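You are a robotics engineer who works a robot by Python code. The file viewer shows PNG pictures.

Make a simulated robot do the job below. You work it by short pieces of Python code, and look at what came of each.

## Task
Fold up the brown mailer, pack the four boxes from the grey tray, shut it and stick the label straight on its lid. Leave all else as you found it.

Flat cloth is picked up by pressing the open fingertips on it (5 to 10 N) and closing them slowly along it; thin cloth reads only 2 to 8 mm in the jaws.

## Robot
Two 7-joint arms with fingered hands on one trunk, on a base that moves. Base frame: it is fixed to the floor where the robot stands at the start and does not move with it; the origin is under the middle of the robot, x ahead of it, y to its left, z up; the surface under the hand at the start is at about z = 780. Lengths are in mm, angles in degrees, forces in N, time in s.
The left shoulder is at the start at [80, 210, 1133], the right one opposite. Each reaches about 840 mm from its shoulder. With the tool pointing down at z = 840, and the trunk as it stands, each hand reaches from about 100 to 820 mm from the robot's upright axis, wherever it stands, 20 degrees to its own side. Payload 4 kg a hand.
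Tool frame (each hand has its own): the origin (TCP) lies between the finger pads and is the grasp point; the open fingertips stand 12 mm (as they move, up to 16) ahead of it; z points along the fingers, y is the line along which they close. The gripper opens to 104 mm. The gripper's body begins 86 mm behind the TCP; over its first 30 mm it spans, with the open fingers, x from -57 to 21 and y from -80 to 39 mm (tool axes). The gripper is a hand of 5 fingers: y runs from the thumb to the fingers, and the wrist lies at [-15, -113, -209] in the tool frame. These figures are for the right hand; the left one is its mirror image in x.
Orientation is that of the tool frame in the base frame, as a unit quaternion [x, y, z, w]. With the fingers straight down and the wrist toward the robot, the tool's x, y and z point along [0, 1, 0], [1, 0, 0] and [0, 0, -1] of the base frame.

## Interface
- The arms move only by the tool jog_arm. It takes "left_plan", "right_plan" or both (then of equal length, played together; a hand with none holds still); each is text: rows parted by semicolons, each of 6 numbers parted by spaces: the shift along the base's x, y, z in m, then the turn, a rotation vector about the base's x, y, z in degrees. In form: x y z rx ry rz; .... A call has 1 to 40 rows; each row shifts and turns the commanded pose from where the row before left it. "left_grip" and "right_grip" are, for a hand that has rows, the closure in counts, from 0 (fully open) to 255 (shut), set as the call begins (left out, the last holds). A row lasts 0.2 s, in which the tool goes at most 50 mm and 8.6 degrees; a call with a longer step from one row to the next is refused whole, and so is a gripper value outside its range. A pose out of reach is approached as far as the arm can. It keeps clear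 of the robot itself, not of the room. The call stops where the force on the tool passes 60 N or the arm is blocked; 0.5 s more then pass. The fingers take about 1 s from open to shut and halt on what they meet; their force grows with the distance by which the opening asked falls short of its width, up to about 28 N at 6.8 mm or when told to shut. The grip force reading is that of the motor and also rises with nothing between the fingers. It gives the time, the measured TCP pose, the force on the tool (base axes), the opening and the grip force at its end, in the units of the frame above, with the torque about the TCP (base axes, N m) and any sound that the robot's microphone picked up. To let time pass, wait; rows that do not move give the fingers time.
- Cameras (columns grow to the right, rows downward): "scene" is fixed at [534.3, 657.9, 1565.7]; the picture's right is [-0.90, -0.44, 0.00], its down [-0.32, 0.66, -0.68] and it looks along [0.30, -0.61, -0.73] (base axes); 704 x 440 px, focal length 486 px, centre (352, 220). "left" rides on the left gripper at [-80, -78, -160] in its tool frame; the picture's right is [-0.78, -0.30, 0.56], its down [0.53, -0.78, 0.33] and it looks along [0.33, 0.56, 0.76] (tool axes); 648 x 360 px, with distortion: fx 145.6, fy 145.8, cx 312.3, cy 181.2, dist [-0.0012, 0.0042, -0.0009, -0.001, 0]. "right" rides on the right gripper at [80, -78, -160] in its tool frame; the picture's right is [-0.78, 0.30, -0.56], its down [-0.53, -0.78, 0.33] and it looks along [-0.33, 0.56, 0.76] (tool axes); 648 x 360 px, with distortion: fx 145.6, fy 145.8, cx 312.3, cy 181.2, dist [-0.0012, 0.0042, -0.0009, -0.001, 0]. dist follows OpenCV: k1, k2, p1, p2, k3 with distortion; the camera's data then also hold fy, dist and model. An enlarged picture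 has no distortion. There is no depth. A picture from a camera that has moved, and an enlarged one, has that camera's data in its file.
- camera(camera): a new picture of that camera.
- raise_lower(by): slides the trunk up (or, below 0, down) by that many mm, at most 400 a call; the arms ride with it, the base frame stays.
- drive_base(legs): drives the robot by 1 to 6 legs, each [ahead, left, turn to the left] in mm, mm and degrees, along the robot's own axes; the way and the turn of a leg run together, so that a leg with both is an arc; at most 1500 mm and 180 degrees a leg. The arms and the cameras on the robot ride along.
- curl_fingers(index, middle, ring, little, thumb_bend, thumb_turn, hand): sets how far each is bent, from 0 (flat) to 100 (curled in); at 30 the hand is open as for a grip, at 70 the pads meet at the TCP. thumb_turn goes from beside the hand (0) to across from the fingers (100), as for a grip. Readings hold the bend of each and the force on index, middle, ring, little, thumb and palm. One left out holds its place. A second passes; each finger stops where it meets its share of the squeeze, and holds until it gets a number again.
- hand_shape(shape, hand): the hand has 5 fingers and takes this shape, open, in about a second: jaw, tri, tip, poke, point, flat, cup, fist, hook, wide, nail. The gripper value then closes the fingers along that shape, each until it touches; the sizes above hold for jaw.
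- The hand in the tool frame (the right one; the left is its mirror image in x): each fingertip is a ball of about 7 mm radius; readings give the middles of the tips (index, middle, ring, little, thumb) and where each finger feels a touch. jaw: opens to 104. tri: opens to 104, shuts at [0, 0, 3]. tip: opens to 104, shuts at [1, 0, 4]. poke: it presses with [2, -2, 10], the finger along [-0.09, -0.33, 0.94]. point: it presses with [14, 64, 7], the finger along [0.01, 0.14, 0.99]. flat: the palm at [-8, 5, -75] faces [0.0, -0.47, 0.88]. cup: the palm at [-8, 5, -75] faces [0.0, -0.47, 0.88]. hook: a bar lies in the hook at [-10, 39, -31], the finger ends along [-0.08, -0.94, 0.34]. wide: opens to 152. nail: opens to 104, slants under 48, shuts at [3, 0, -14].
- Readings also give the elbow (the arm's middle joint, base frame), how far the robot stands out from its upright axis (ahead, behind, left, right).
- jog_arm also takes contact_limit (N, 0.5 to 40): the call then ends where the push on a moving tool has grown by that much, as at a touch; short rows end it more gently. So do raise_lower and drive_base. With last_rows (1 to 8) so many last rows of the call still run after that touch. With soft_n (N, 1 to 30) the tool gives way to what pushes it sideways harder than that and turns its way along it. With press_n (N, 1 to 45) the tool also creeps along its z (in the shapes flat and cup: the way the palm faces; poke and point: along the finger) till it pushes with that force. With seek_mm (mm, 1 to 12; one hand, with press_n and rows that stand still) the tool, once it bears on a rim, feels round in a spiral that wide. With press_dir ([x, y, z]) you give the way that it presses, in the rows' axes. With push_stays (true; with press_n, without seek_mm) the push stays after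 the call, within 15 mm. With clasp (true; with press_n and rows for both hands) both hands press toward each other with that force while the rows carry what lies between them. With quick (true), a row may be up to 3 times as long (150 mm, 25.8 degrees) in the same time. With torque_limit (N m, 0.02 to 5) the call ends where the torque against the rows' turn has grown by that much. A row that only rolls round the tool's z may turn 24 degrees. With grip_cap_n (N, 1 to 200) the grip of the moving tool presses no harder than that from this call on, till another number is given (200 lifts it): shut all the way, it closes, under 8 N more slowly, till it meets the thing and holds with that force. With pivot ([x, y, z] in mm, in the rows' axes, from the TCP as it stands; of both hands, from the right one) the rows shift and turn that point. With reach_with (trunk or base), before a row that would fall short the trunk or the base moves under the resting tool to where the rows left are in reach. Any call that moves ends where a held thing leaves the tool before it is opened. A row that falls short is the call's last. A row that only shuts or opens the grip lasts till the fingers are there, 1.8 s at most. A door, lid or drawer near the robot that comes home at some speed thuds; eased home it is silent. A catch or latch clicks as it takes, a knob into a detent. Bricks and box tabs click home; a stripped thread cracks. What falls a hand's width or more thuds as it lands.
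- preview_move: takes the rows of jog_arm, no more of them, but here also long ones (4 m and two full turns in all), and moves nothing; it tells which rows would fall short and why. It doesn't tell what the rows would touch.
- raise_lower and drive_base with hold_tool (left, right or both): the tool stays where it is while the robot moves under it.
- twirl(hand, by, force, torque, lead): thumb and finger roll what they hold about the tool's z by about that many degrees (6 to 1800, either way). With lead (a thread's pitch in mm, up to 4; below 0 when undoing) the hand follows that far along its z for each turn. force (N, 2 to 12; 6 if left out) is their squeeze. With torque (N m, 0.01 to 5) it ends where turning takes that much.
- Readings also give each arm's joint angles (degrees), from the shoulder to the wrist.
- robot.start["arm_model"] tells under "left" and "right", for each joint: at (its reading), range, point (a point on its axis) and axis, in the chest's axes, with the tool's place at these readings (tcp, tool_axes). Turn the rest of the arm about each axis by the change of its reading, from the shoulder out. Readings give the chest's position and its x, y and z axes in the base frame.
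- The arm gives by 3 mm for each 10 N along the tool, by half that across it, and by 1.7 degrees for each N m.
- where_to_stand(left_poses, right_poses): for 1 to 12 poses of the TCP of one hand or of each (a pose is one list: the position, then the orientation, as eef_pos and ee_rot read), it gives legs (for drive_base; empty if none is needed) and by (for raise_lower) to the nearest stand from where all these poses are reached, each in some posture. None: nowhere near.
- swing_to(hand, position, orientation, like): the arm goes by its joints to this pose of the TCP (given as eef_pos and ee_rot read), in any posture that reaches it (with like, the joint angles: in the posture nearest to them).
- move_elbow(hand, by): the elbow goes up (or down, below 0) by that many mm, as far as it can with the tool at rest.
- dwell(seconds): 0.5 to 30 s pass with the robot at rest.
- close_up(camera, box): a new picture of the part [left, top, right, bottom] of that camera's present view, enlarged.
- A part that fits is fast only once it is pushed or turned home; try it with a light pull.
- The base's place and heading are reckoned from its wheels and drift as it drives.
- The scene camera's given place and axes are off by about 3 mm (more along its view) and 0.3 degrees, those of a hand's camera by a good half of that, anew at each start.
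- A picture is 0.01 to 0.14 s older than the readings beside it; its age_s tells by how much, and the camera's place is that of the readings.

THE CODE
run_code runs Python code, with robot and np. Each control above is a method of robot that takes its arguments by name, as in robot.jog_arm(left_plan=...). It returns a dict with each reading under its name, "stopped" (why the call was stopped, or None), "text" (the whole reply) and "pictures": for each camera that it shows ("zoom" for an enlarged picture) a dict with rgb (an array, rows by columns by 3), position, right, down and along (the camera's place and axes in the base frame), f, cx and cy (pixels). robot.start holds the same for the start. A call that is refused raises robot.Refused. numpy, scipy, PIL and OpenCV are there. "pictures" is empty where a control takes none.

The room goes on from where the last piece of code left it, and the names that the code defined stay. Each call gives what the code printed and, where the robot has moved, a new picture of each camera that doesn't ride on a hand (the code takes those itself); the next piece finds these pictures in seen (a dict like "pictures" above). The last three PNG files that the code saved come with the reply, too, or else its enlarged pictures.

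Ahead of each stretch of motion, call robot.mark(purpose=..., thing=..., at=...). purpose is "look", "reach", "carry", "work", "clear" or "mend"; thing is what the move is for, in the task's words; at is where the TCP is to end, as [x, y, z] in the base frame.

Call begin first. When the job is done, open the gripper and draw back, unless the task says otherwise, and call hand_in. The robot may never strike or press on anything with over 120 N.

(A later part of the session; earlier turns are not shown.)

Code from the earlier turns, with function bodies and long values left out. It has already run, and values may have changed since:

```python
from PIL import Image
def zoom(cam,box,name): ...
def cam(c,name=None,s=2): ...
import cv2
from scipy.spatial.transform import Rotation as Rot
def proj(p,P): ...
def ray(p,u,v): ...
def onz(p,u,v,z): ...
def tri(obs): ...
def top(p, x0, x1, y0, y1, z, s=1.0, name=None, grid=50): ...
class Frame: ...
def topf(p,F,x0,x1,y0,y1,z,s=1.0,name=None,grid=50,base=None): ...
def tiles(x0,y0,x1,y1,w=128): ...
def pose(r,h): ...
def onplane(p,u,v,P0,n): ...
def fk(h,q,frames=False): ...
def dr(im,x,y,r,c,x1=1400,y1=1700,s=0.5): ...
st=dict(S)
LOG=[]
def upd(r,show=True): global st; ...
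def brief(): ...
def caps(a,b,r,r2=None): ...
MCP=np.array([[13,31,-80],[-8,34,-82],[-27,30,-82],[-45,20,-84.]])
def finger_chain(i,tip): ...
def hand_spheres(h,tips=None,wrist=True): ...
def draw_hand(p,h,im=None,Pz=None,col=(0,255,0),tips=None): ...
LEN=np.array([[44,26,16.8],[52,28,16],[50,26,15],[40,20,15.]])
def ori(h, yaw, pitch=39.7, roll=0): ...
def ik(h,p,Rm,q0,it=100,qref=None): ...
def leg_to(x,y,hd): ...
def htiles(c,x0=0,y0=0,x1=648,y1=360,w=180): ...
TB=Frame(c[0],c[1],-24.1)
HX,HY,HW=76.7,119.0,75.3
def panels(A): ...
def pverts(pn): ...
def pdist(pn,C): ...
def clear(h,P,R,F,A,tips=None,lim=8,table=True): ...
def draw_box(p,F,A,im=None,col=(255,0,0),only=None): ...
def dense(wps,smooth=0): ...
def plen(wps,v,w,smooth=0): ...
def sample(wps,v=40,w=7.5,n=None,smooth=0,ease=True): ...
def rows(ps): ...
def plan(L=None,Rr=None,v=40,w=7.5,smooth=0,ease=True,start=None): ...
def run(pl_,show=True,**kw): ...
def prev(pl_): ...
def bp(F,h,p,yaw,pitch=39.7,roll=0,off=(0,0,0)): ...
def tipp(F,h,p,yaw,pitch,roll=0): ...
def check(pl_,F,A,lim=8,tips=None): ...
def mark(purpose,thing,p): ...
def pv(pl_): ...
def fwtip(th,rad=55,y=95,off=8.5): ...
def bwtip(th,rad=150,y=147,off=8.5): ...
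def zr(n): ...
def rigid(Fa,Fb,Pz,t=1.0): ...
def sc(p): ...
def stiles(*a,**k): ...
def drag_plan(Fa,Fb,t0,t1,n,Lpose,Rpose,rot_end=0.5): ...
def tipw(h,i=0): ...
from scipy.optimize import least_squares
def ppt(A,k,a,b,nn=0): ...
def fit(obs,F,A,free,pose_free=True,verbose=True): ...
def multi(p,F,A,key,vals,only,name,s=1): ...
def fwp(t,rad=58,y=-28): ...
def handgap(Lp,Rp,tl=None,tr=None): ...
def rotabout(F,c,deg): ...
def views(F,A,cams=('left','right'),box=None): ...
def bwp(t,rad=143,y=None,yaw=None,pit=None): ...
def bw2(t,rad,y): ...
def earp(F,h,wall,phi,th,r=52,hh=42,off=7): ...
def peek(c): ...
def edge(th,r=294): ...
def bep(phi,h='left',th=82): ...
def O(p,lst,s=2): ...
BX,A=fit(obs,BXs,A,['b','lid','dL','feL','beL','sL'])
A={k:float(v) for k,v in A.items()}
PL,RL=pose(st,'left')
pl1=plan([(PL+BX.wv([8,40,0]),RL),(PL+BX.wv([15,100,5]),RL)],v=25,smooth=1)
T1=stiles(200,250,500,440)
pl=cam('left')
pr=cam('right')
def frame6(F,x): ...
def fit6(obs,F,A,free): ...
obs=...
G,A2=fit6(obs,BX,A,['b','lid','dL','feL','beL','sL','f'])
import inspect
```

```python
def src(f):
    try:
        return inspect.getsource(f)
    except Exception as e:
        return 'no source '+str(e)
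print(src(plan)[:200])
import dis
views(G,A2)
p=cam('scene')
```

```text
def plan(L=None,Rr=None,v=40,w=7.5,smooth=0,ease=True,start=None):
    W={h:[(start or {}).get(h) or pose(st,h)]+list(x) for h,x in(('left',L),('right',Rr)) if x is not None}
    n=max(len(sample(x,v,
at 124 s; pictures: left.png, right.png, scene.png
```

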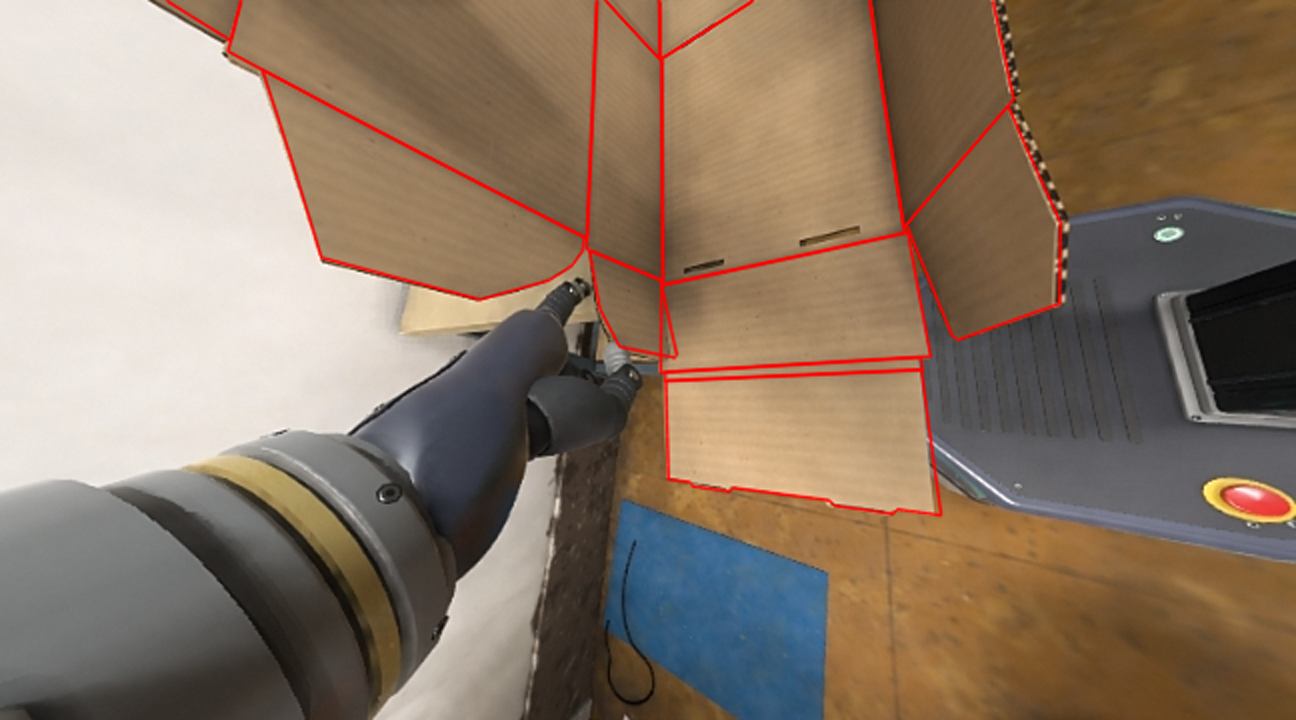

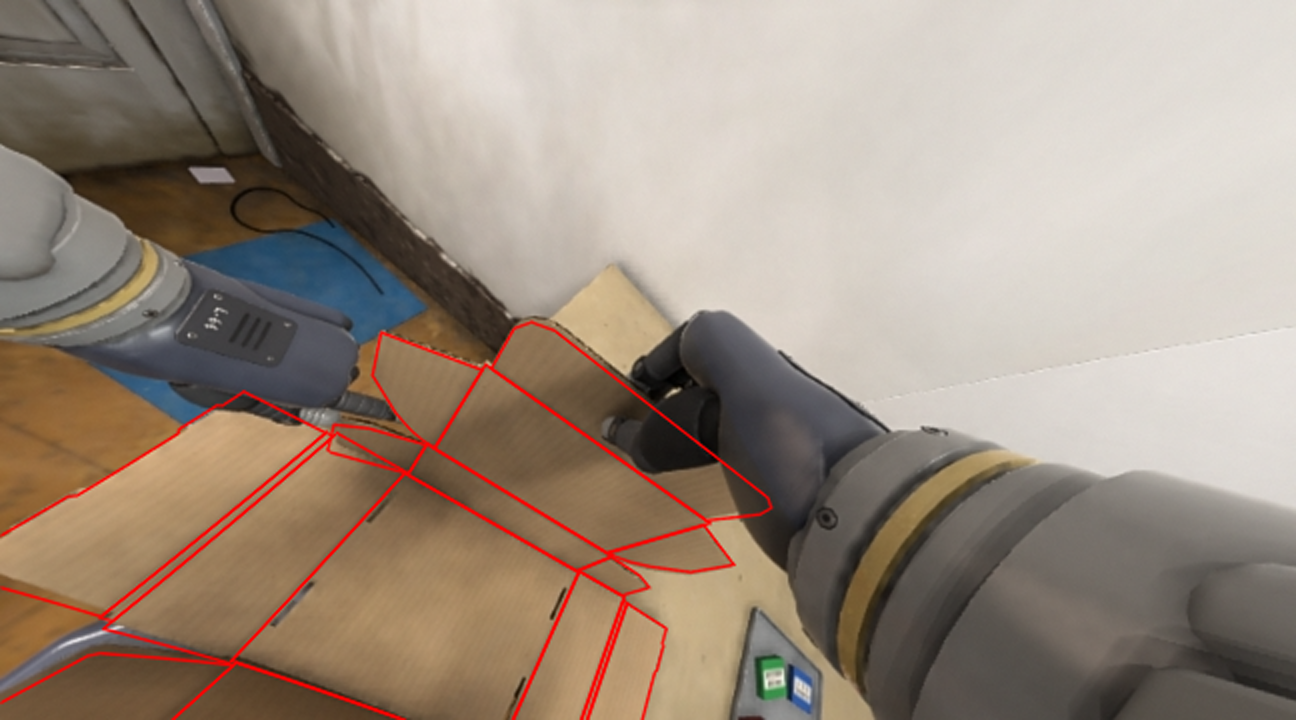

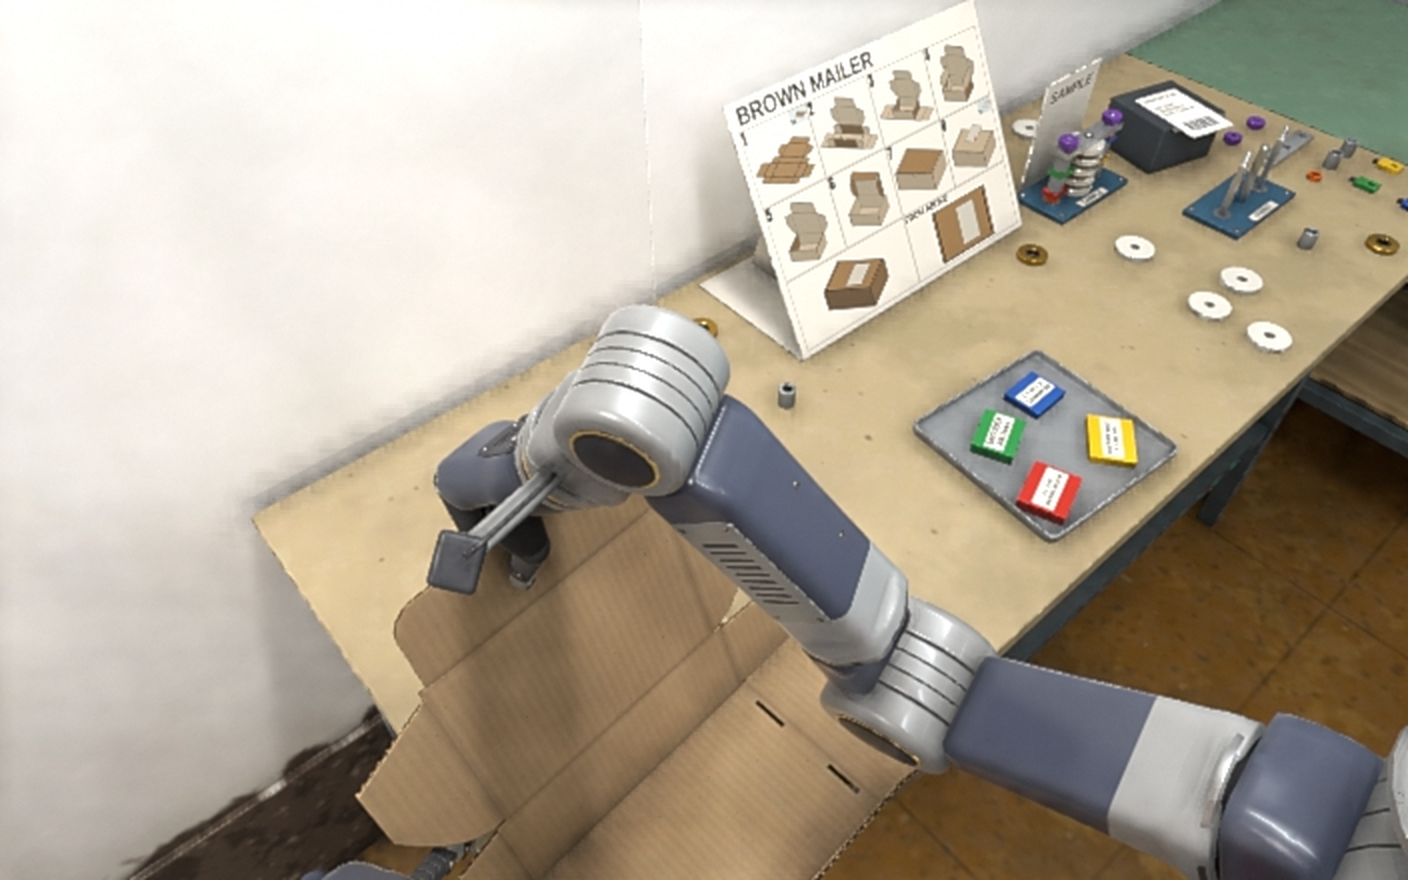

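```python
for i,l in enumerate(LOG):
    print(i,l['time_s'],l['left_shape'],l['right_shape'],np.round(TB.l(l['left_eef_pos'])),l['left_contact_force'],np.round(TB.l(l['right_eef_pos'])),l['right_contact_force'],l['right_grip_width'])
for l in LOG:
    if l['right_shape']=='point': pt=l
print(pt['right_fingertips'],pt['right_bend'])
P,R=pose(st,'right')
print('R in G',G.l(P).round(1),(G.R.T@R.as_matrix()).round(2))
o,u,v,n,_=panels(A2)['tuck']; d=G.l(P)-o; print('on tuck',d@u,d@v,d@n)
print(MCP,LEN)
```

```text
0 1.6 point jaw [-101. -335.  149.] [-0.4, 0.9, 0.7] [ 142. -632.  191.] [0.3, 0.5, -0.1] 103.6
1 3.2 fingers jaw [-100. -335.  148.] [0.3, 1.1, -0.5] [ 142. -632.  191.] [0.6, 0.8, -0.6] 103.6
2 7.1 fingers jaw [ 73. 200. 150.] [-0.2, -0.4, 0.0] [ 177. -169.  192.] [-0.4, 0.6, -0.3] 103.6
3 11.6 fingers jaw [-154.   54. -100.] [-0.6, 1.1, -0.3] [ 192. -378.   18.] [0.1, -0.6, -0.4] 103.6
4 12.4 fingers jaw [-155.   54. -100.] [0.8, 0.2, -0.3] [ 193. -378.   13.] [-0.9, -0.5, 8.2] 103.1
5 13.5 fingers jaw [-155.   54. -100.] [0.3, -0.8, -0.3] [ 193. -378.   12.] [-2.9, -0.3, 10.7] 103.8
6 16.2 fingers jaw [-154.   54. -100.] [0.4, 0.7, -0.2] [  58. -241.   12.] [2.5, -2.6, 10.1] 101.3
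7 20.1 fingers jaw [263. -51.  37.] [-0.5, -0.2, -0.1] [ 163. -494.   23.] [-0.8, -0.3, 0.4] 99.7
8 21.7 fingers point [263. -51.  37.] [1.5, 0.6, 0.9] [ 163. -494.   23.] [0.0, 0.1, 0.0] 0.2
9 23.4 fingers point [262. -53.  17.] [-0.1, -0.6, 0.7] [ 166. -492.    9.] [-0.8, 0.1, -0.2] 96.0
10 24.2 fingers point [262. -52.  16.] [1.4, 0.1, -0.5] [ 166. -491.    7.] [0.8, -0.6, 0.0] 96.0
11 25.5 fingers point [262. -54.  11.] [-0.3, 0.8, 2.5] [ 166. -491.    4.] [-0.3, 0.2, 3.2] 0.1
12 28.4 fingers point [84.  1.  9.] [0.8, -1.4, 3.6] [ 127. -439.    4.] [0.5, -1.4, 1.7] 95.9
13 32.3 fingers point [ -86.   53. -102.] [-0.5, 0.4, 0.1] [ 127. -339.    6.] [-0.2, -1.0, 2.9] 0.0
14 35.7 fingers point [ -85.   54. -102.] [-0.7, -0.1, 0.4] [ 107. -242.    2.] [-1.3, -0.6, 2.3] 96.0
15 37.0 fingers point [ -85.   54. -102.] [0.0, -0.1, 0.3] [ 106. -244.    0.] [0.3, -0.2, 7.7] 0.0
16 39.7 fingers point [-27.  28.   4.] [-1.6, 0.6, -4.2] [ 108. -243.    2.] [4.1, 0.6, 11.2] 96.3
17 40.8 fingers point [-25.  26.   5.] [0.0, 0.4, -1.1] [ 108. -245.    0.] [1.6, -5.3, 18.0] 0.0
18 45.8 fingers point [ 17. -64.  24.] [-3.2, 3.1, -0.3] [ 108. -244.    0.] [2.1, -6.2, 16.2] 96.0
19 47.3 fingers point [-24. -36.  33.] [-0.7, 1.0, 0.3] [ 108. -244.    0.] [0.9, -6.5, 16.1] 0.0
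20 48.1 fingers point [-23. -36.  33.] [-1.2, 1.0, -0.2] [ 108. -244.    0.] [2.2, -4.8, 16.0] 0.0
21 52.1 fingers point [-26.  47. 101.] [-0.2, 0.3, 0.4] [ 108. -244.    1.] [1.8, -3.8, 17.3] 0.0
22 55.0 fingers point [-43. -57.  -4.] [0.2, 0.4, -0.6] [ 142. -243.    8.] [0.7, 0.2, -0.2] 96.0
23 56.4 fingers point [-44. -57.  -4.] [0.1, -0.3, 0.8] [ 143. -245.    2.] [-3.5, -3.5, 15.4] 0.0
24 58.5 fingers point [ 34. -79.  10.] [-6.6, 10.7, 10.1] [ 143. -244.    3.] [2.0, -3.0, 14.9] 96.1
25 62.5 fingers point [ 36. -81.  13.] [-5.9, 5.8, 16.4] [ 144. -243.    4.] [3.2, -3.4, 15.2] 0.0
26 65.5 fingers point [-4. 45. 96.] [-0.3, 0.5, 0.0] [ 145. -243.    4.] [2.7, -2.5, 15.5] 95.9
27 68.5 fingers point [238. 110.   7.] [-0.1, 0.1, 0.1] [ 144. -243.    5.] [3.1, -0.9, 7.7] 95.9
28 71.0 fingers point [123. 150.  13.] [2.1, -0.5, 1.4] [ 142. -244.    6.] [-1.6, -0.3, 8.5] 0.2
29 75.5 fingers point [275.  43. -89.] [-0.1, 0.1, -0.3] [ 123. -238.    3.] [-5.5, -1.5, 14.4] 0.2
30 77.6 fingers point [256.  61.  29.] [1.7, 0.5, -1.6] [ 125. -237.    3.] [-5.2, -2.0, 19.8] 0.2
31 79.3 fingers point [177.  64.  81.] [1.8, 0.2, 0.9] [ 125. -237.    3.] [-4.3, -1.1, 19.4] 0.2
32 84.5 fingers point [269.  47.  -1.] [0.0, -0.2, -0.6] [ 121. -395.   10.] [0.4, 0.4, 0.2] 96.1
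33 85.8 fingers point [269.  47.   1.] [-0.2, 0.1, -0.2] [ 122. -397.    3.] [-3.4, -6.3, 18.0] 0.3
34 88.5 fingers point [126.  70. 139.] [0.9, -0.4, -0.1] [ 122. -394.    3.] [0.1, 0.3, 23.3] 0.3
35 90.8 fingers point [176.  42.  54.] [-3.2, 0.8, 8.1] [ 123. -392.    4.] [1.6, 3.9, 22.7] 0.3
36 91.9 fingers point [175.  46.  41.] [2.3, -1.1, 4.5] [ 124. -392.    4.] [0.5, 2.6, 24.2] 0.3
37 93.2 fingers point [153.  30.  62.] [1.7, -0.5, 2.5] [ 123. -392.    4.] [-0.5, 2.8, 24.5] 96.1
38 95.3 fingers point [152.  27.  44.] [1.5, -0.2, 1.1] [ 124. -391.    9.] [1.2, 0.4, 11.0] 96.1
39 97.8 fingers point [153.  27.  44.] [-0.6, 0.1, 0.2] [ 124. -393.    4.] [1.0, 1.2, 2.1] 0.0
40 102.7 fingers point [51. 26.  9.] [-0.6, 0.6, 0.3] [ 124. -393.    3.] [0.1, 0.7, 4.8] 0.0
41 104.7 fingers point [51. 26.  9.] [-0.5, -0.7, 0.3] [ 124. -393.    3.] [0.7, -0.7, 5.1] 96.0
42 107.3 fingers point [ 70. 204.  39.] [0.4, 0.6, -0.1] [ 120. -280.  109.] [0.2, -0.4, -0.6] 96.0
43 108.2 fingers jaw [ 69. 205.  39.] [-0.4, -0.8, -0.4] [ 120. -280.  109.] [-0.1, 0.2, 0.0] 97.0
44 111.9 fingers jaw [ 68. 206.  37.] [-0.1, -0.6, -0.7] [329. -61. 211.] [-0.1, 0.1, -0.9] 53.1
45 115.0 fingers jaw [ 68. 206.  37.] [0.3, -1.0, 0.1] [184. -95. 261.] [-0.9, -0.2, 0.0] 53.1
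46 117.3 fingers jaw [ 68. 206.  37.] [-0.3, -0.3, 0.1] [184. -95. 262.] [-0.2, -0.6, -0.2] 0.1
47 118.0 fingers jaw [ 67. 206.  37.] [0.3, -0.1, 0.0] [185. -94. 260.] [0.3, -3.2, 6.8] 0.1
48 118.5 fingers jaw [ 68. 206.  37.] [-0.4, 0.0, 0.0] [185. -94. 260.] [0.5, -2.7, 5.3] 0.1
49 122.6 fingers jaw [84. 53. 35.] [0.0, 10.4, -4.2] [187. -97. 261.] [0.2, -10.0, 10.6] 0.1
50 123.9 fingers jaw [ 95. 100.  42.] [0.0, 0.8, 0.2] [184. -94. 257.] [0.2, -0.7, -0.6] 0.1
[[13.8, 62.6, -0.2], [-9.3, -7.0, -58.1], [-24.8, -9.7, -62.0], [-36.7, -10.7, -67.4], [17.8, 31.3, -27.2]] [29.0, 100.0, 100.0, 100.0, 99.0, 87.0]
R in G [159.7  19.8 248.2] [[-0.13  0.99 -0.03]
 [ 0.99  0.13  0.05]
 [ 0.06 -0.03 -1.  ]]
on tuck 35.81536225252254 19.826497600146034 -1.8371668017822833
[[ 13.  31. -80.]
 [ -8.  34. -82.]
 [-27.  30. -82.]
 [-45.  20. -84.]] [[44.  26.  16.8]
 [52.  28.  16. ]
 [50.  26.  15. ]
 [40.  20.  15. ]]
at 124 s; pictures: none, as the robot has not moved
```

```python
PTL=np.array([-13.8,62.6,-0.2])
PT_TIPS={'right':np.array(pt['right_fingertips']),'left':np.array(pt['right_fingertips'])*[-1,1,1]}
def ptp(F,h,p,yaw,pitch=39.7,roll=0): return bp(F,h,p,yaw,pitch,roll,PT_TIPS[h][0])
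c=TB.w([64,-138,0]); B1=Frame(c[0],c[1],TB.deg-4)
print(B1.o,TB.o,BX.o)
P,R=pose(st,'right')
Rt=(B1.w(G.l(P)+[0,0,2.5]),Rot.from_matrix(B1.R@G.R.T)*R)
print(TB.l(Rt[0]),(Rt[1]*R.inv()).as_rotvec(degrees=True))
PL,RL=pose(st,'left')
print('L now',G.l(tipw('left')).round(),(G.R.T@RL.as_matrix()).round(2))
Lout=(PL+G.wv([8,55,-3]),RL)
Lw=ptp(B1,'left',[100,240,52],-75,39.7)
print(TB.l(Lout[0]),TB.l(Lw[0]),(Lw[1]*RL.inv()).as_rotvec(degrees=True))
pl1=plan(L=[Lout,Lw],v=30,smooth=0)
n=len(pl1['left'])-1
pr=plan(Rr=[Rt],v=12,w=2.5)['right']
print(n,len(pr)-1)
def join(L,Rr,dl=0,dr=0):
    L=[L[0]]*dl+list(L); Rr=[Rr[0]]*dr+list(Rr); n=max(len(L),len(Rr))
    return {'left':L+[L[-1]]*(n-len(L)),'right':Rr+[Rr[-1]]*(n-len(Rr))}
pl=join(pl1['left'],pr,0,2)
print(pv(pl))
check({'left':pl['left']},G,A2,8)
print('--');check({'left':pl['left'][2:]},B1,A2,8)
```

```text
[683.8801091  382.07813464 780.        ] [681.80832529 534.18240056 780.        ] [702.43451397 398.75441233 780.        ]
[ 224.69964624 -129.36230206  250.72285494] [ 3.35394071  0.11986775 -8.75599909]
L now [120. 136.  52.] [[ 0.88  0.47 -0.1 ]
 [ 0.48 -0.86  0.18]
 [ 0.01 -0.21 -0.98]]
[ 98.58610376 154.75638149  35.81174119] [182.09977075 158.52275051  51.8       ] [ -8.66548105   0.41409932 -22.60341835]
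7 6
every row is in reach
left 0 {'beL:t3': -0.9, 'dL:i1': -0.7, 'dL:i2': -0.2}
--
left 0 {'beL:i3': 3.4}
at 124 s; pictures: scene
```

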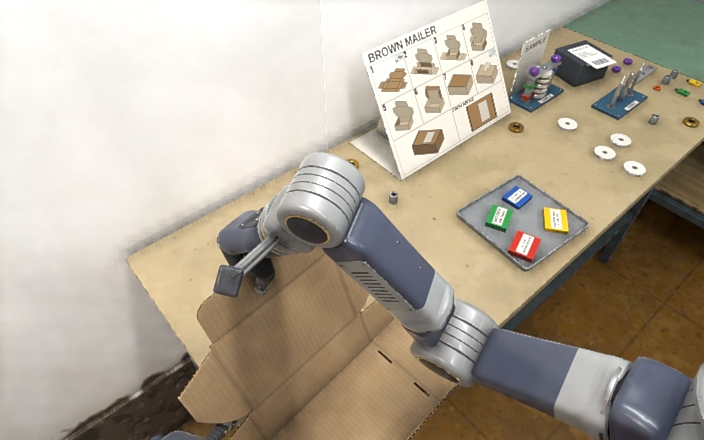

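```python
mark('mend','brown mailer: set it flat and further onto the table',Rt[0])
r=run(pl)
upd(robot.hand_shape(shape='point',hand='left'))
A2['beL']=10
V=views(B1,A2)
```

```text
left err [ 0.6  2.  -0.2] [-0.2  0.   0.1]
right err [ 0.5 -0.1 -1.3] [-0.1 -0.1  0.1]
t 125.9 stopped: None
  left [913.4, 606.5, 831.6] F [-0.3, 0.7, 0.2] T [-0.01, -0.02, 0.01] w 51.4 ff [0.0, 0.0, 0.1, 0.0, 0.0, 0.1] q [42.8, 62.6, -62.4, 61.1, 87.6, -84.7, -69.9]
  right [834.6, 324.2, 1029.4] F [0.7, 0.2, 1.2] T [0.08, 0.03, 0.02] w 0.1 ff [19.1, 4.3, 2.6, 2.4, 28.5, 0.0] q [-3.8, 66.5, -17.8, 78.6, 11.6, -107.0, 21.5]
  !! right_touch: [[6.7, 0.8, 3.6], [-9.8, -1.8, 3.1], [-26.0, -3.9, -0.7], [-41.6, -4.0, -12.9], [-1.5, -3.2, 3.0]]
t 126.8 stopped: None
  left [913.8, 606.5, 831.4] F [0.3, -1.1, 0.0] T [0.0, -0.02, -0.03] w 96.3 ff [0.1, 0.1, 0.1, 0.0, 0.0, 0.0] q [42.8, 62.6, -62.4, 61.0, 87.5, -84.6, -69.9]
  right [834.6, 324.2, 1029.4] F [1.0, 1.1, 3.9] T [0.09, 0.06, 0.04] w 0.1 ff [19.2, 4.3, 2.6, 2.4, 28.6, 0.0] q [-3.8, 66.5, -17.8, 78.6, 11.6, -107.1, 21.4]
  !! right_touch: [[7.3, 1.5, 3.7], [-10.3, -1.8, 2.7], [-25.8, -3.8, -0.8], [-40.8, -4.3, -12.9], [-1.2, -3.0, 3.7]]
at 127 s; pictures: scene, left.png, right.png
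```

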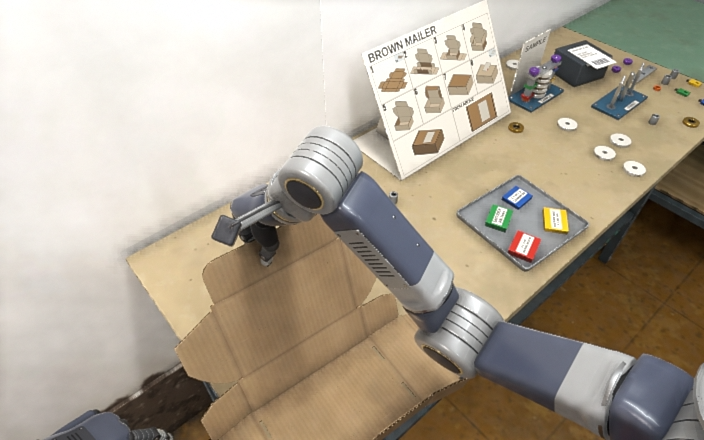

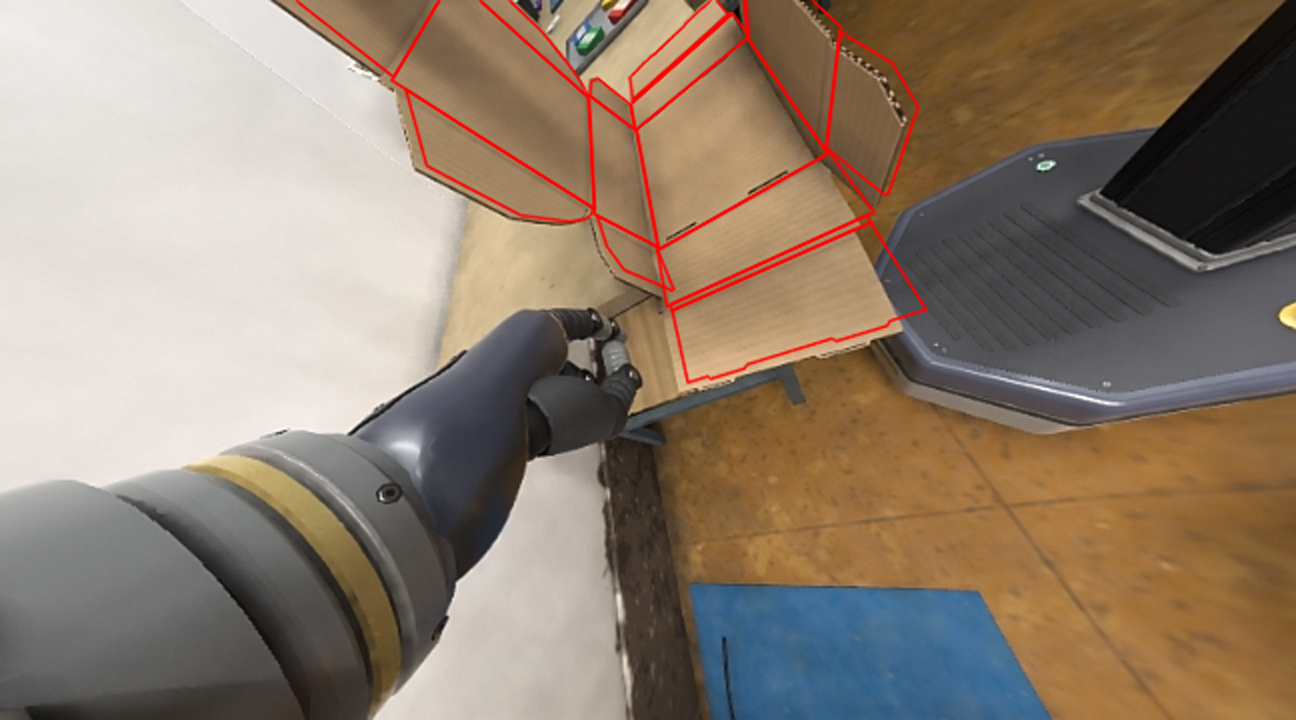

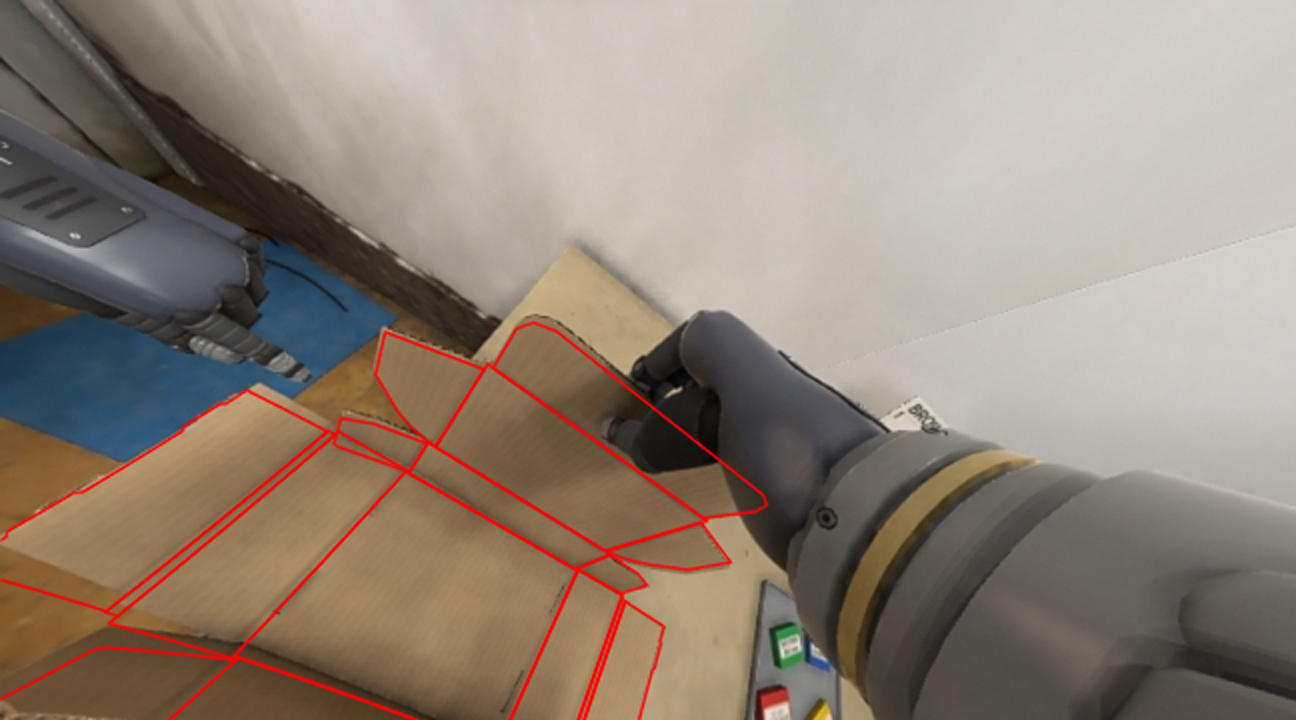

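```python
zl=zoom('left',[190,0,510,200],'zl.png')
zr_=zoom('right',[0,140,390,360],'zr.png')
print(zl['rgb'].shape,zr_['rgb'].shape)
```

```text
(359, 648, 3) (359, 648, 3)
at 127 s; pictures: zl.png, zr.png
```

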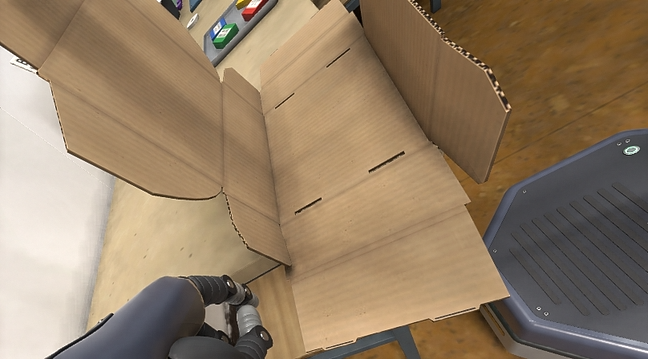

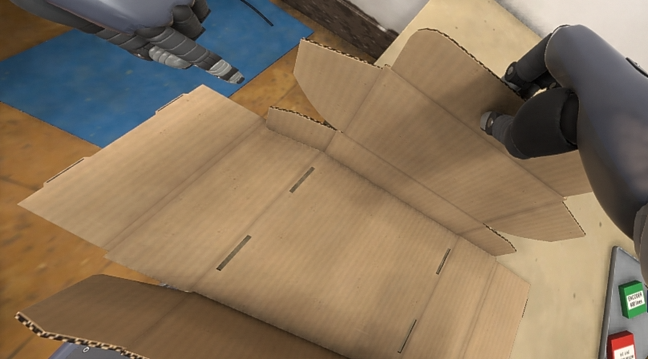

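```python
obs=O(zl,[(308,206,'base',40.5,112),(386,162,'base',-40.5,112),(284,101,'base',40.5,-112),(339,58,'base',-40.5,-112),(509,296,'inL',72.7,-71),(305,354,'inL',72.7,71),(471,203,'sL',75.3,-78),(157,195,'dL',65.5,65),(67,151,'dL',65.5,120),(509,110,'feL',72,58),(483,182,'feL',71,4),(247,247,'beL',72,58),(290,265,'beL',71,4),(38,72,'lid',150,107.5)],1)
obs+=O(zr_,[(302,179,'base',40.5,112),(234,252,'base',-40.5,112),(443,261,'base',40.5,-112),(407,335,'base',-40.5,-112),(202,84,'inL',72.7,71),(18,203,'inL',72.7,-71),(16,314,'feL',72,58),(95,275,'feL',71,4),(300,39,'dL',65.5,120),(294,74,'dL',65.5,65),(585,234,'dR',65.5,65),(270,106,'beL',72,58)],1)
fr=['f','b','lid','feL','beL','dL','sL','dR']
G2,A3=fit6(obs,B1,A2,fr)
B2,A4=fit(obs,B1,A2,fr)
P,R=pose(st,'right'); print(B2.l(P).round(1),TB.l(B2.o),B2.deg-TB.deg,(B2.R.T@R.as_matrix()).round(2))
def ov(p,F,A,name,s=2): Image.fromarray(cv2.resize(draw_box(p,F,A),None,fx=s,fy=s,interpolation=cv2.INTER_CUBIC)).save(name)
ov(zl,B2,A4,'zl.png');ov(zr_,B2,A4,'zr.png')
```

```text
pose [ 5.8  5.   3.4 -0.4  0.1 -1.1] {'f': 82.8, 'b': 68.8, 'lid': 4.8, 'feL': -9.2, 'beL': 10.2, 'dL': 6.8, 'sL': -1.1, 'dR': -4.0} res [  1.   1.   1.   1.   2.  -1.  -0.  -0.   1.   1.   1.  -1.   0.   0.
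  -1.  -1.   1.  -3.  -1.  -0.   0.   2.   1.  -0.   3.   1.  -0.  -0.
   1.  -0.   1.  -0.   2.  -0.   2.   1.   1.  -1.  -1.   1.  -1.  -0.
   0.   1.   0.  -2.   0.  -2. -41.   0.   1.  -1.]
shift [ 5.8  3.4 -1.1] {'f': np.float64(82.6), 'b': np.float64(70.6), 'lid': np.float64(2.3), 'feL': np.float64(-10.4), 'beL': np.float64(8.6), 'dL': np.float64(5.3), 'sL': np.float64(-0.1), 'dR': np.float64(-4.2)} res mm [  1.4   1.4   0.7   2.3   3.5   2.6   0.6   3.5   0.4  -0.8   0.5  -2.9
  -0.8   0.    0.7  -1.8   3.1  -2.6   0.1  -0.1   1.1   1.7   1.9  -0.2
   2.4   1.6   3.3  -0.4   3.3   0.6   3.8  -0.    2.3  -0.8   2.7  -1.
   2.4  -0.3   0.    1.3   1.9   1.4   2.3   2.1   3.3   0.5   2.4   0.1
 -42.6   2.6   2.8   0.9]
[154.1  19.5 249.4] [  70.02306703 -135.00900705    0.        ] -5.093276576997443 [[-0.15  0.99 -0.03]
 [ 0.99  0.15  0.05]
 [ 0.06 -0.02 -1.  ]]
at 127 s; pictures: zl.png, zr.png
```

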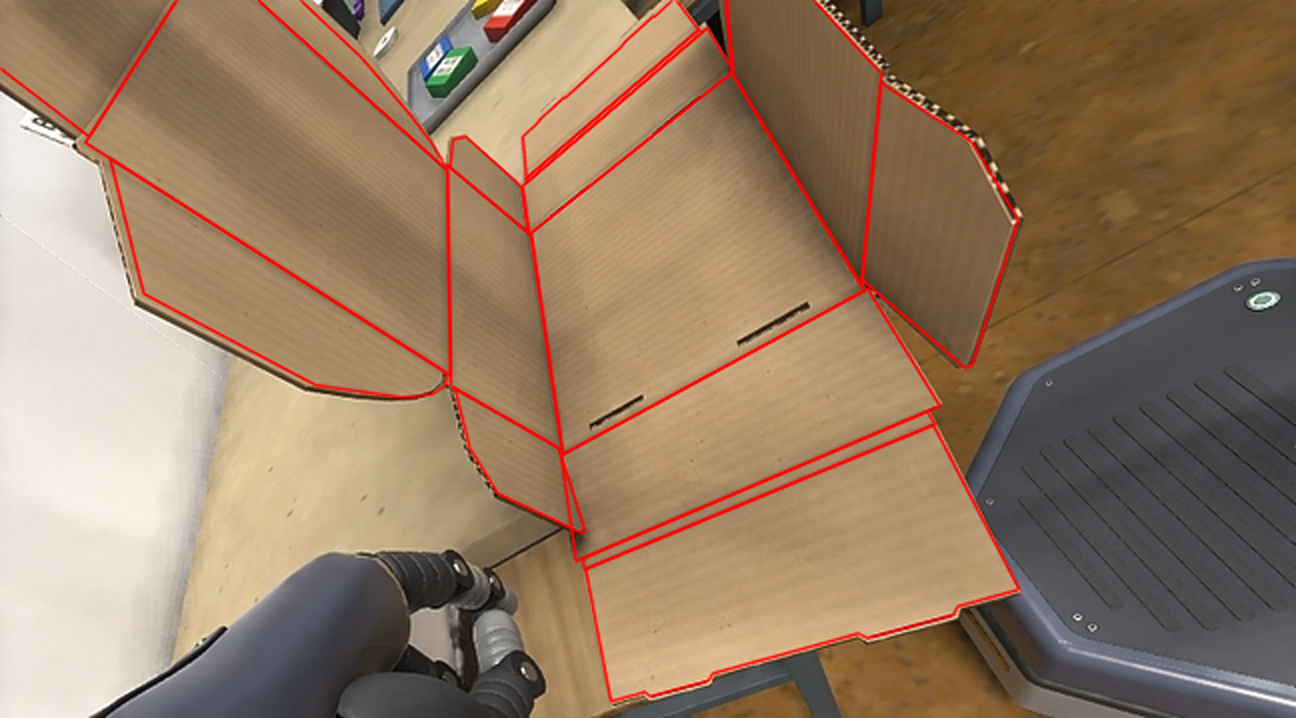

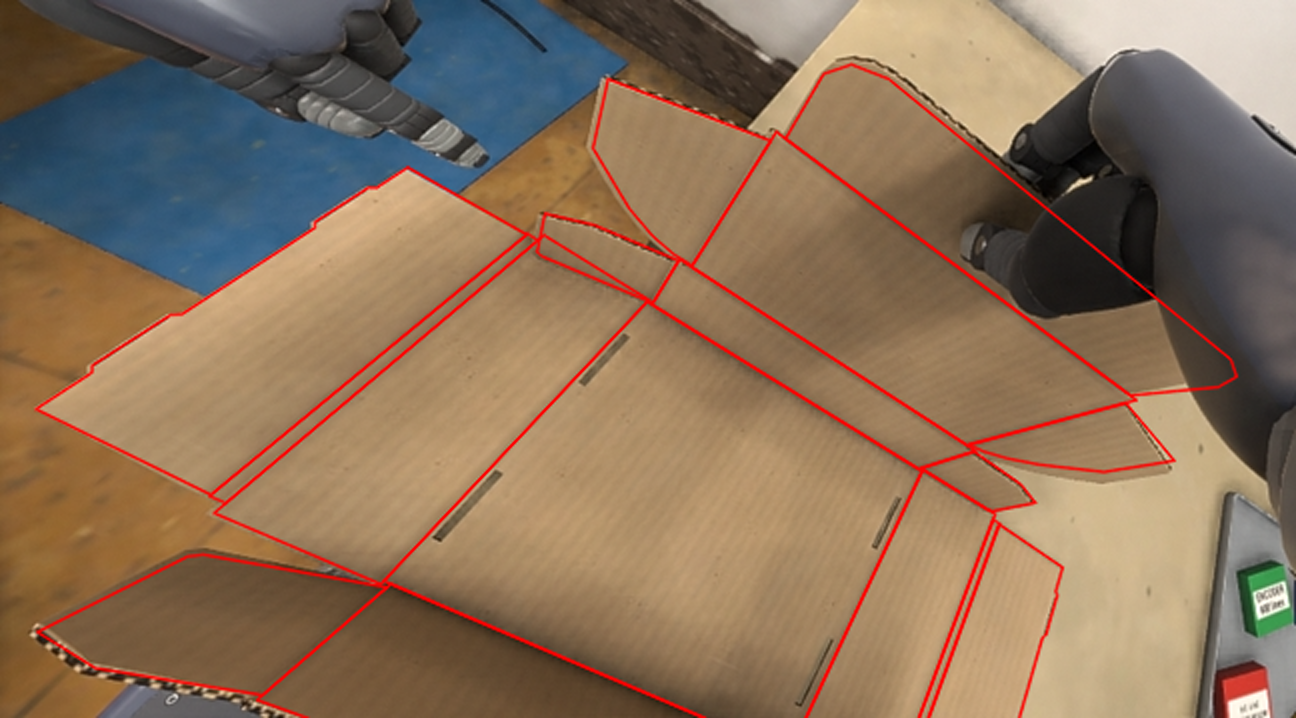

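```python
BX=Frame(G2.o[0],G2.o[1],G2.deg,781.5); A={**A3,'dR':0,'sL':0,'tuck':8}
print(TB.l(BX.o),BX.deg-TB.deg)
P,R=pose(st,'right'); H=BX.w([76.7,0,1]); Yb=BX.wv([0,1,0])
d=BX.l(P)-[76.7,0,1]; th0=np.degrees(np.arctan2(d[0],d[2])); rad=np.hypot(d[0],d[2]); print(th0,rad)
def rsw(th,dz=0,k=0.62): 
    return BX.w([76.7+rad*np.sin(np.radians(th)),d[1],1+rad*np.cos(np.radians(th))+dz]),Rot.from_rotvec(Yb*np.radians(th-th0)*k)*R
Rw=[rsw(t,0.5) for t in np.linspace(th0,4,5)[1:]]+[rsw(0.5,-2),rsw(-1.5,-5.5)]
pr=plan(Rr=Rw,v=16,w=4)['right']
Aup={**A,'b':88,'lid':4}
def ep(h,wall,phi,th,yaw,r=62,hh=48,off=7.5,pitch=39.7,roll=0): return ptp(BX,h,earp(BX,h,wall,phi,th,r,hh,off),yaw,pitch,roll)
Ls=ep('left','b',10,88,-75,off=16)
pL=plan(L=[ptp(BX,'left',[92,205,50],-75),Ls],v=20)['left']
pl=join(pL,pr,4,0); print(len(pl['left']),pv(pl))
check({'left':pl['left'][4:]},BX,Aup,10,PT_TIPS['left'])
# the fold itself
phis=np.arange(10,151,10)
yawb=lambda p: np.interp(p,[10,90,150],[-75,-40,-15])
for p in phis:
    P_,R_=ep('left','b',p,88,yawb(p),r=60,hh=48)
    print(p,BX.l(P_+R_.apply(PTL)).round(),clear('left',P_,R_,BX,{**Aup,'beL':p},PT_TIPS['left'],12),handgap((P_,R_),pr[-1],PT_TIPS['left']))
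```

```text
[  70.16644646 -133.42057038    1.5       ] -5.0741373195796875
17.400522297598126 258.74058972226845
10 every row is in reach
left 5 {'beL:i3': 7.3, 'beL:i2': 6.8}
10 [ 75. 176.  49.] {'beL:i3': -1.4, 'beL:i2': -1.9} (202, np.str_('i1'), np.str_('i3'))
20 [ 65. 174.  49.] {'beL:i3': -1.2, 'beL:i2': -1.7} (201, np.str_('i1'), np.str_('i3'))
30 [ 55. 171.  50.] {'beL:i3': -1.0, 'beL:i2': -1.4} (199, np.str_('i1'), np.str_('i3'))
40 [ 46. 166.  50.] {'beL:i3': -0.8, 'beL:i2': -1.1} (196, np.str_('i1'), np.str_('i3'))
50 [ 37. 160.  50.] {'beL:i3': -0.6, 'beL:i2': -0.9} (192, np.str_('i1'), np.str_('i3'))
60 [ 30. 152.  51.] {'beL:i3': -0.5, 'beL:i2': -0.6} (188, np.str_('i1'), np.str_('i3'))
70 [ 25. 143.  51.] {'beL:i3': -0.5, 'beL:i2': -0.3} (182, np.str_('palm'), np.str_('i3'))
80 [ 21. 133.  51.] {'beL:i3': -0.5, 'beL:i2': -0.1} (170, np.str_('wrist'), np.str_('cam'))
90 [ 18. 123.  51.] {'beL:i3': -0.5, 'beL:i2': 0.2} (157, np.str_('wrist'), np.str_('cam'))
100 [ 18. 112.  51.] {'beL:i3': -0.5, 'beL:i2': 0.4} (145, np.str_('wrist'), np.str_('cam'))
110 [ 19. 102.  51.] {'beL:i3': -0.5, 'beL:i2': 0.7} (133, np.str_('wrist'), np.str_('cam'))
120 [23. 92. 51.] {'beL:i3': -0.5, 'beL:i2': 0.9} (122, np.str_('wrist'), np.str_('cam'))
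130 [28. 83. 51.] {'beL:i3': -0.5, 'beL:i2': 1.0} (112, np.str_('wrist'), np.str_('cam'))
140 [34. 74. 51.] {'beL:i3': -0.5, 'beL:i2': 1.2} (103, np.str_('wrist'), np.str_('cam'))
150 [42. 67. 50.] {'beL:i3': -0.5, 'beL:i2': 1.3} (95, np.str_('wrist'), np.str_('cam'))
at 127 s; pictures: scene
```

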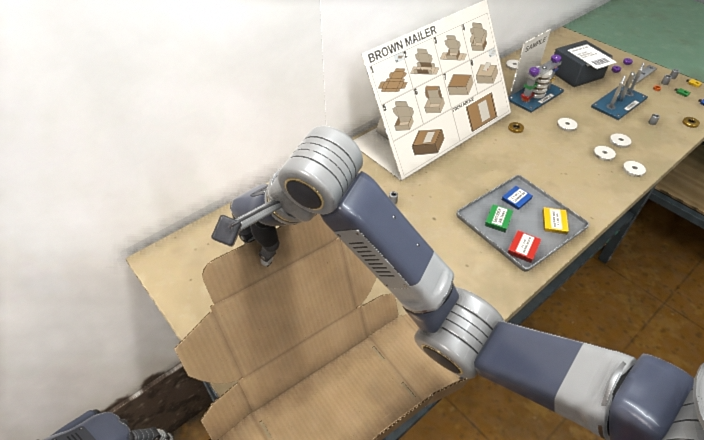

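```python
mark('work','brown mailer: hold the back wall upright, finger behind the back left ear',Ls[0])
r=run(pl)
A=dict(Aup)
V=views(BX,A)
print(BX.lv(st['right_contact_force']).round(1),BX.lv(st['right_torque']).round(2))
```

```text
left err [-1.3 -0.4 -1.7] [-0.2  0.3 -0.2]
right err [-1.5  0.1  6. ] [-0.1 -0.4 -0.2]
t 129.1 stopped: None
  left [879.0, 556.6, 828.4] F [0.1, 0.3, -1.0] T [0.0, 0.0, 0.01] w 96.3 ff [0.0, 0.0, 0.0, 0.1, 0.1, 0.1] q [39.3, 60.7, -64.5, 66.9, 85.8, -81.2, -62.8]
  right [759.6, 365.3, 1041.7] F [0.7, -0.5, 9.5] T [0.0, 0.0, 0.0] w 0.1 ff [20.0, 4.7, 2.3, 1.6, 28.0, 0.0] q [-4.3, 56.1, -23.4, 107.0, 3.9, -114.5, 26.8]
  !! right_touch: [[6.4, 0.8, 4.0], [-9.7, -1.8, 3.0], [-27.3, -3.2, -1.9], [-40.5, -4.1, -14.1], [-1.0, -3.1, 3.3]]
[ 0.9 -0.1  9.5] [0. 0. 0.]
at 129 s; pictures: scene, left.png, right.png
```

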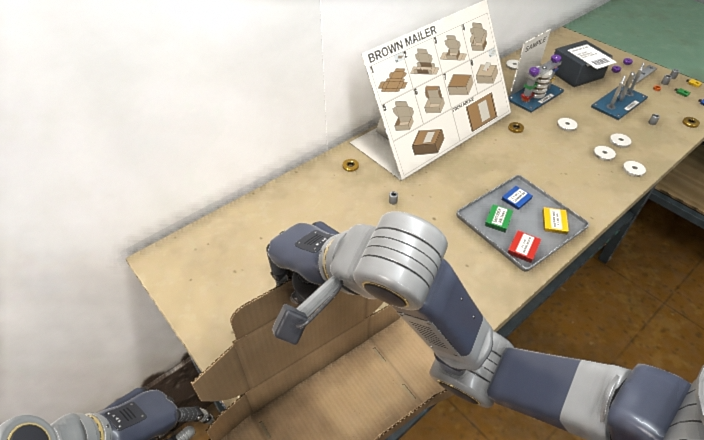

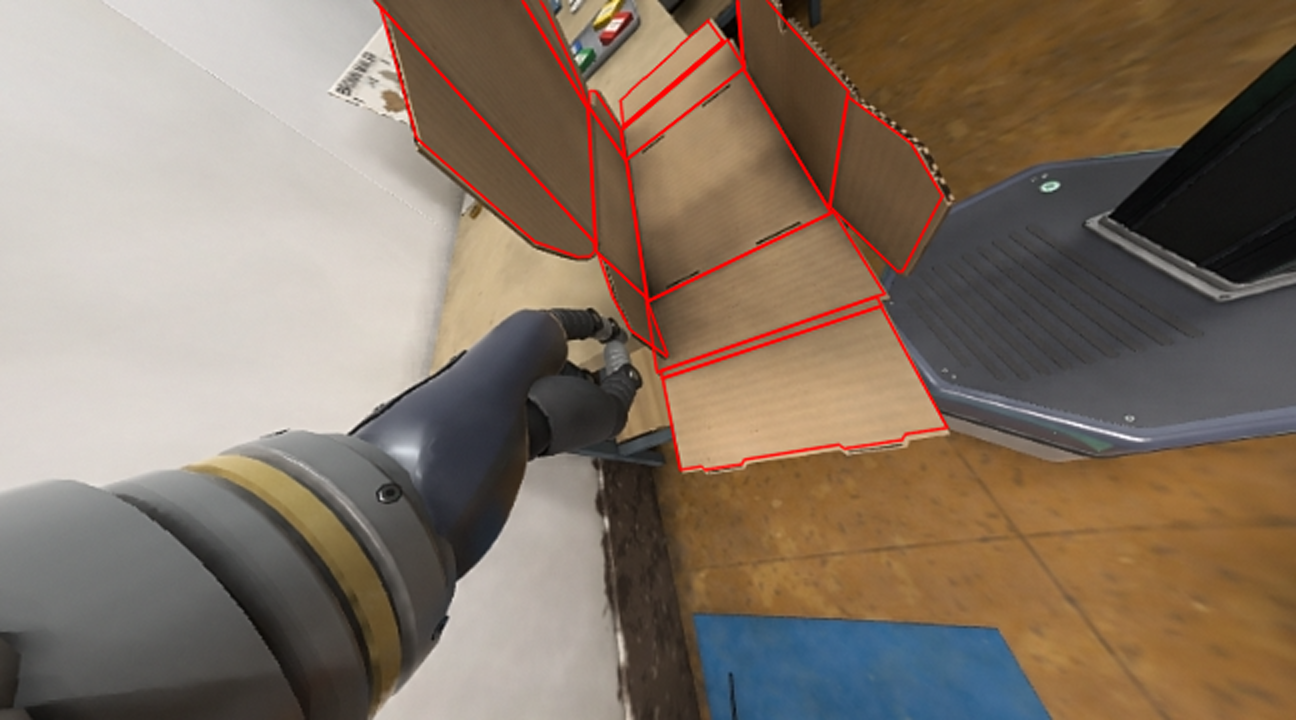

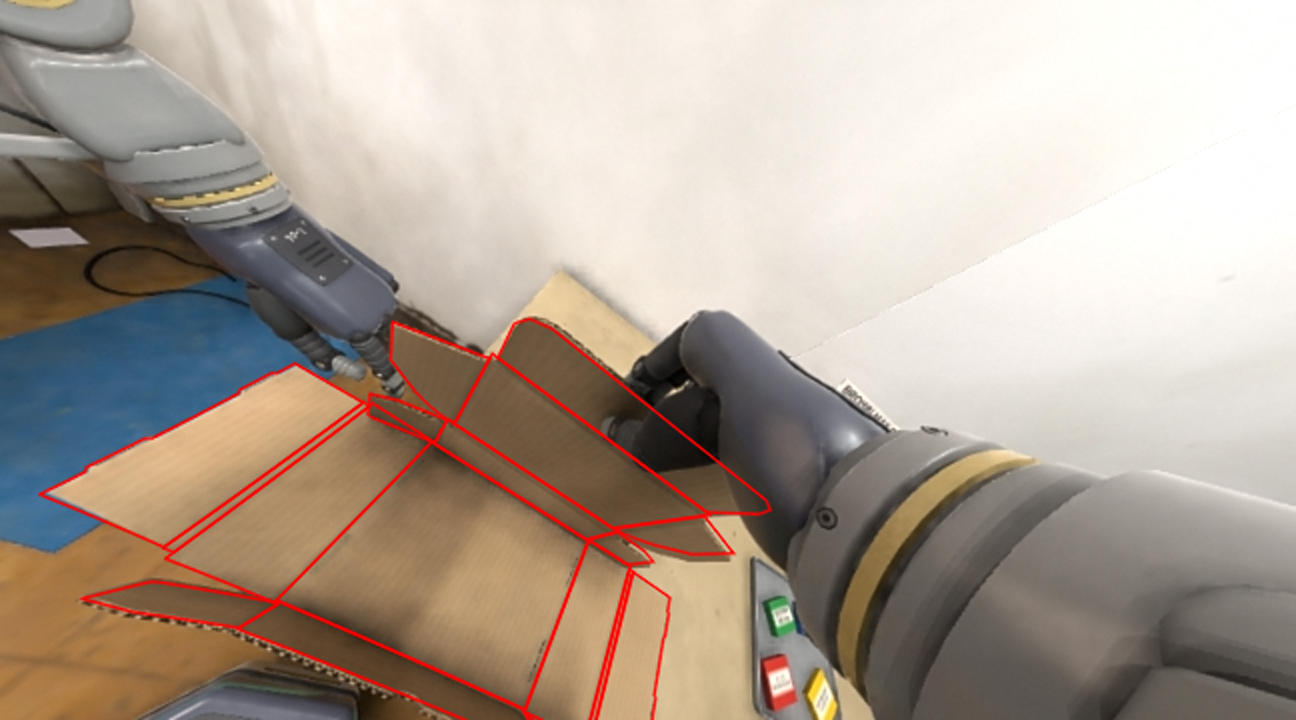

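```python
def rel(h,dp,F=None):
    P,R=pose(st,h); return P+((F or BX).wv(dp)),R
Lw=[ep('left','b',p,88,yawb(p),r=61,hh=48) for p in (10,20,30,40,55)]
pL=plan(L=Lw,v=10,w=5)['left']
pr=[pose(st,'right'),rel('right',[0,0,-1.6])]
pl=join(pL,pr,1,0); print(len(pl['left']),pv(pl))
mark('work','brown mailer: fold the back left ear in',Lw[-1][0])
r=run(pl)
def fb():
    for h in('left','right'): print(h,'F',BX.lv(st[h+'_contact_force']).round(1),'T',BX.lv(st[h+'_torque']).round(2),'tip',BX.l(tipw(h)).round(1),'tcp',BX.l(st[h+'_eef_pos']).round(1))
fb()
A['beL']=55
V=views(BX,A)
```

```text
11 every row is in reach
left err [-0.  -0.5  2.4] [ 0.3 -0.1 -0. ]
right err [-0.4  0.2  1.4] [ 0.1 -0.1  0. ]
t 132.3 stopped: None
  left [804.0, 567.7, 834.3] F [1.1, 0.6, 0.1] T [0.03, 0.0, 0.08] w 96.3 ff [0.9, 0.0, 0.0, 0.0, 0.0, 0.0] q [54.3, 50.4, -72.3, 97.2, 68.8, -76.2, -30.1]
  right [759.2, 365.5, 1041.5] F [-0.1, -0.8, 12.1] T [-0.01, 0.01, -0.03] w 0.1 ff [21.0, 4.9, 2.5, 1.5, 29.1, 0.0] q [-4.4, 56.2, -23.4, 107.0, 3.9, -114.5, 26.7]
  !! left_touch: [[-19.8, 66.9, -1.5], -, -, -, -]
  !! right_touch: [[7.0, 1.1, 4.5], [-9.7, -2.4, 3.4], [-27.0, -4.8, -1.2], [-41.5, -4.2, -13.9], [0.2, -3.9, 3.4]]
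left F [0.7 1.1 0.1] T [0.03 0.01 0.08] tip [ 32.7 155.5  51.5] tcp [  8.7 215.5  52.8]
right F [ 0.3 -0.7 12.1] T [-0.01  0.   -0.03] tip [ 73.1  23.9 256.4] tcp [ 68.1  17.1 260. ]
at 132 s; pictures: scene, left.png, right.png
```

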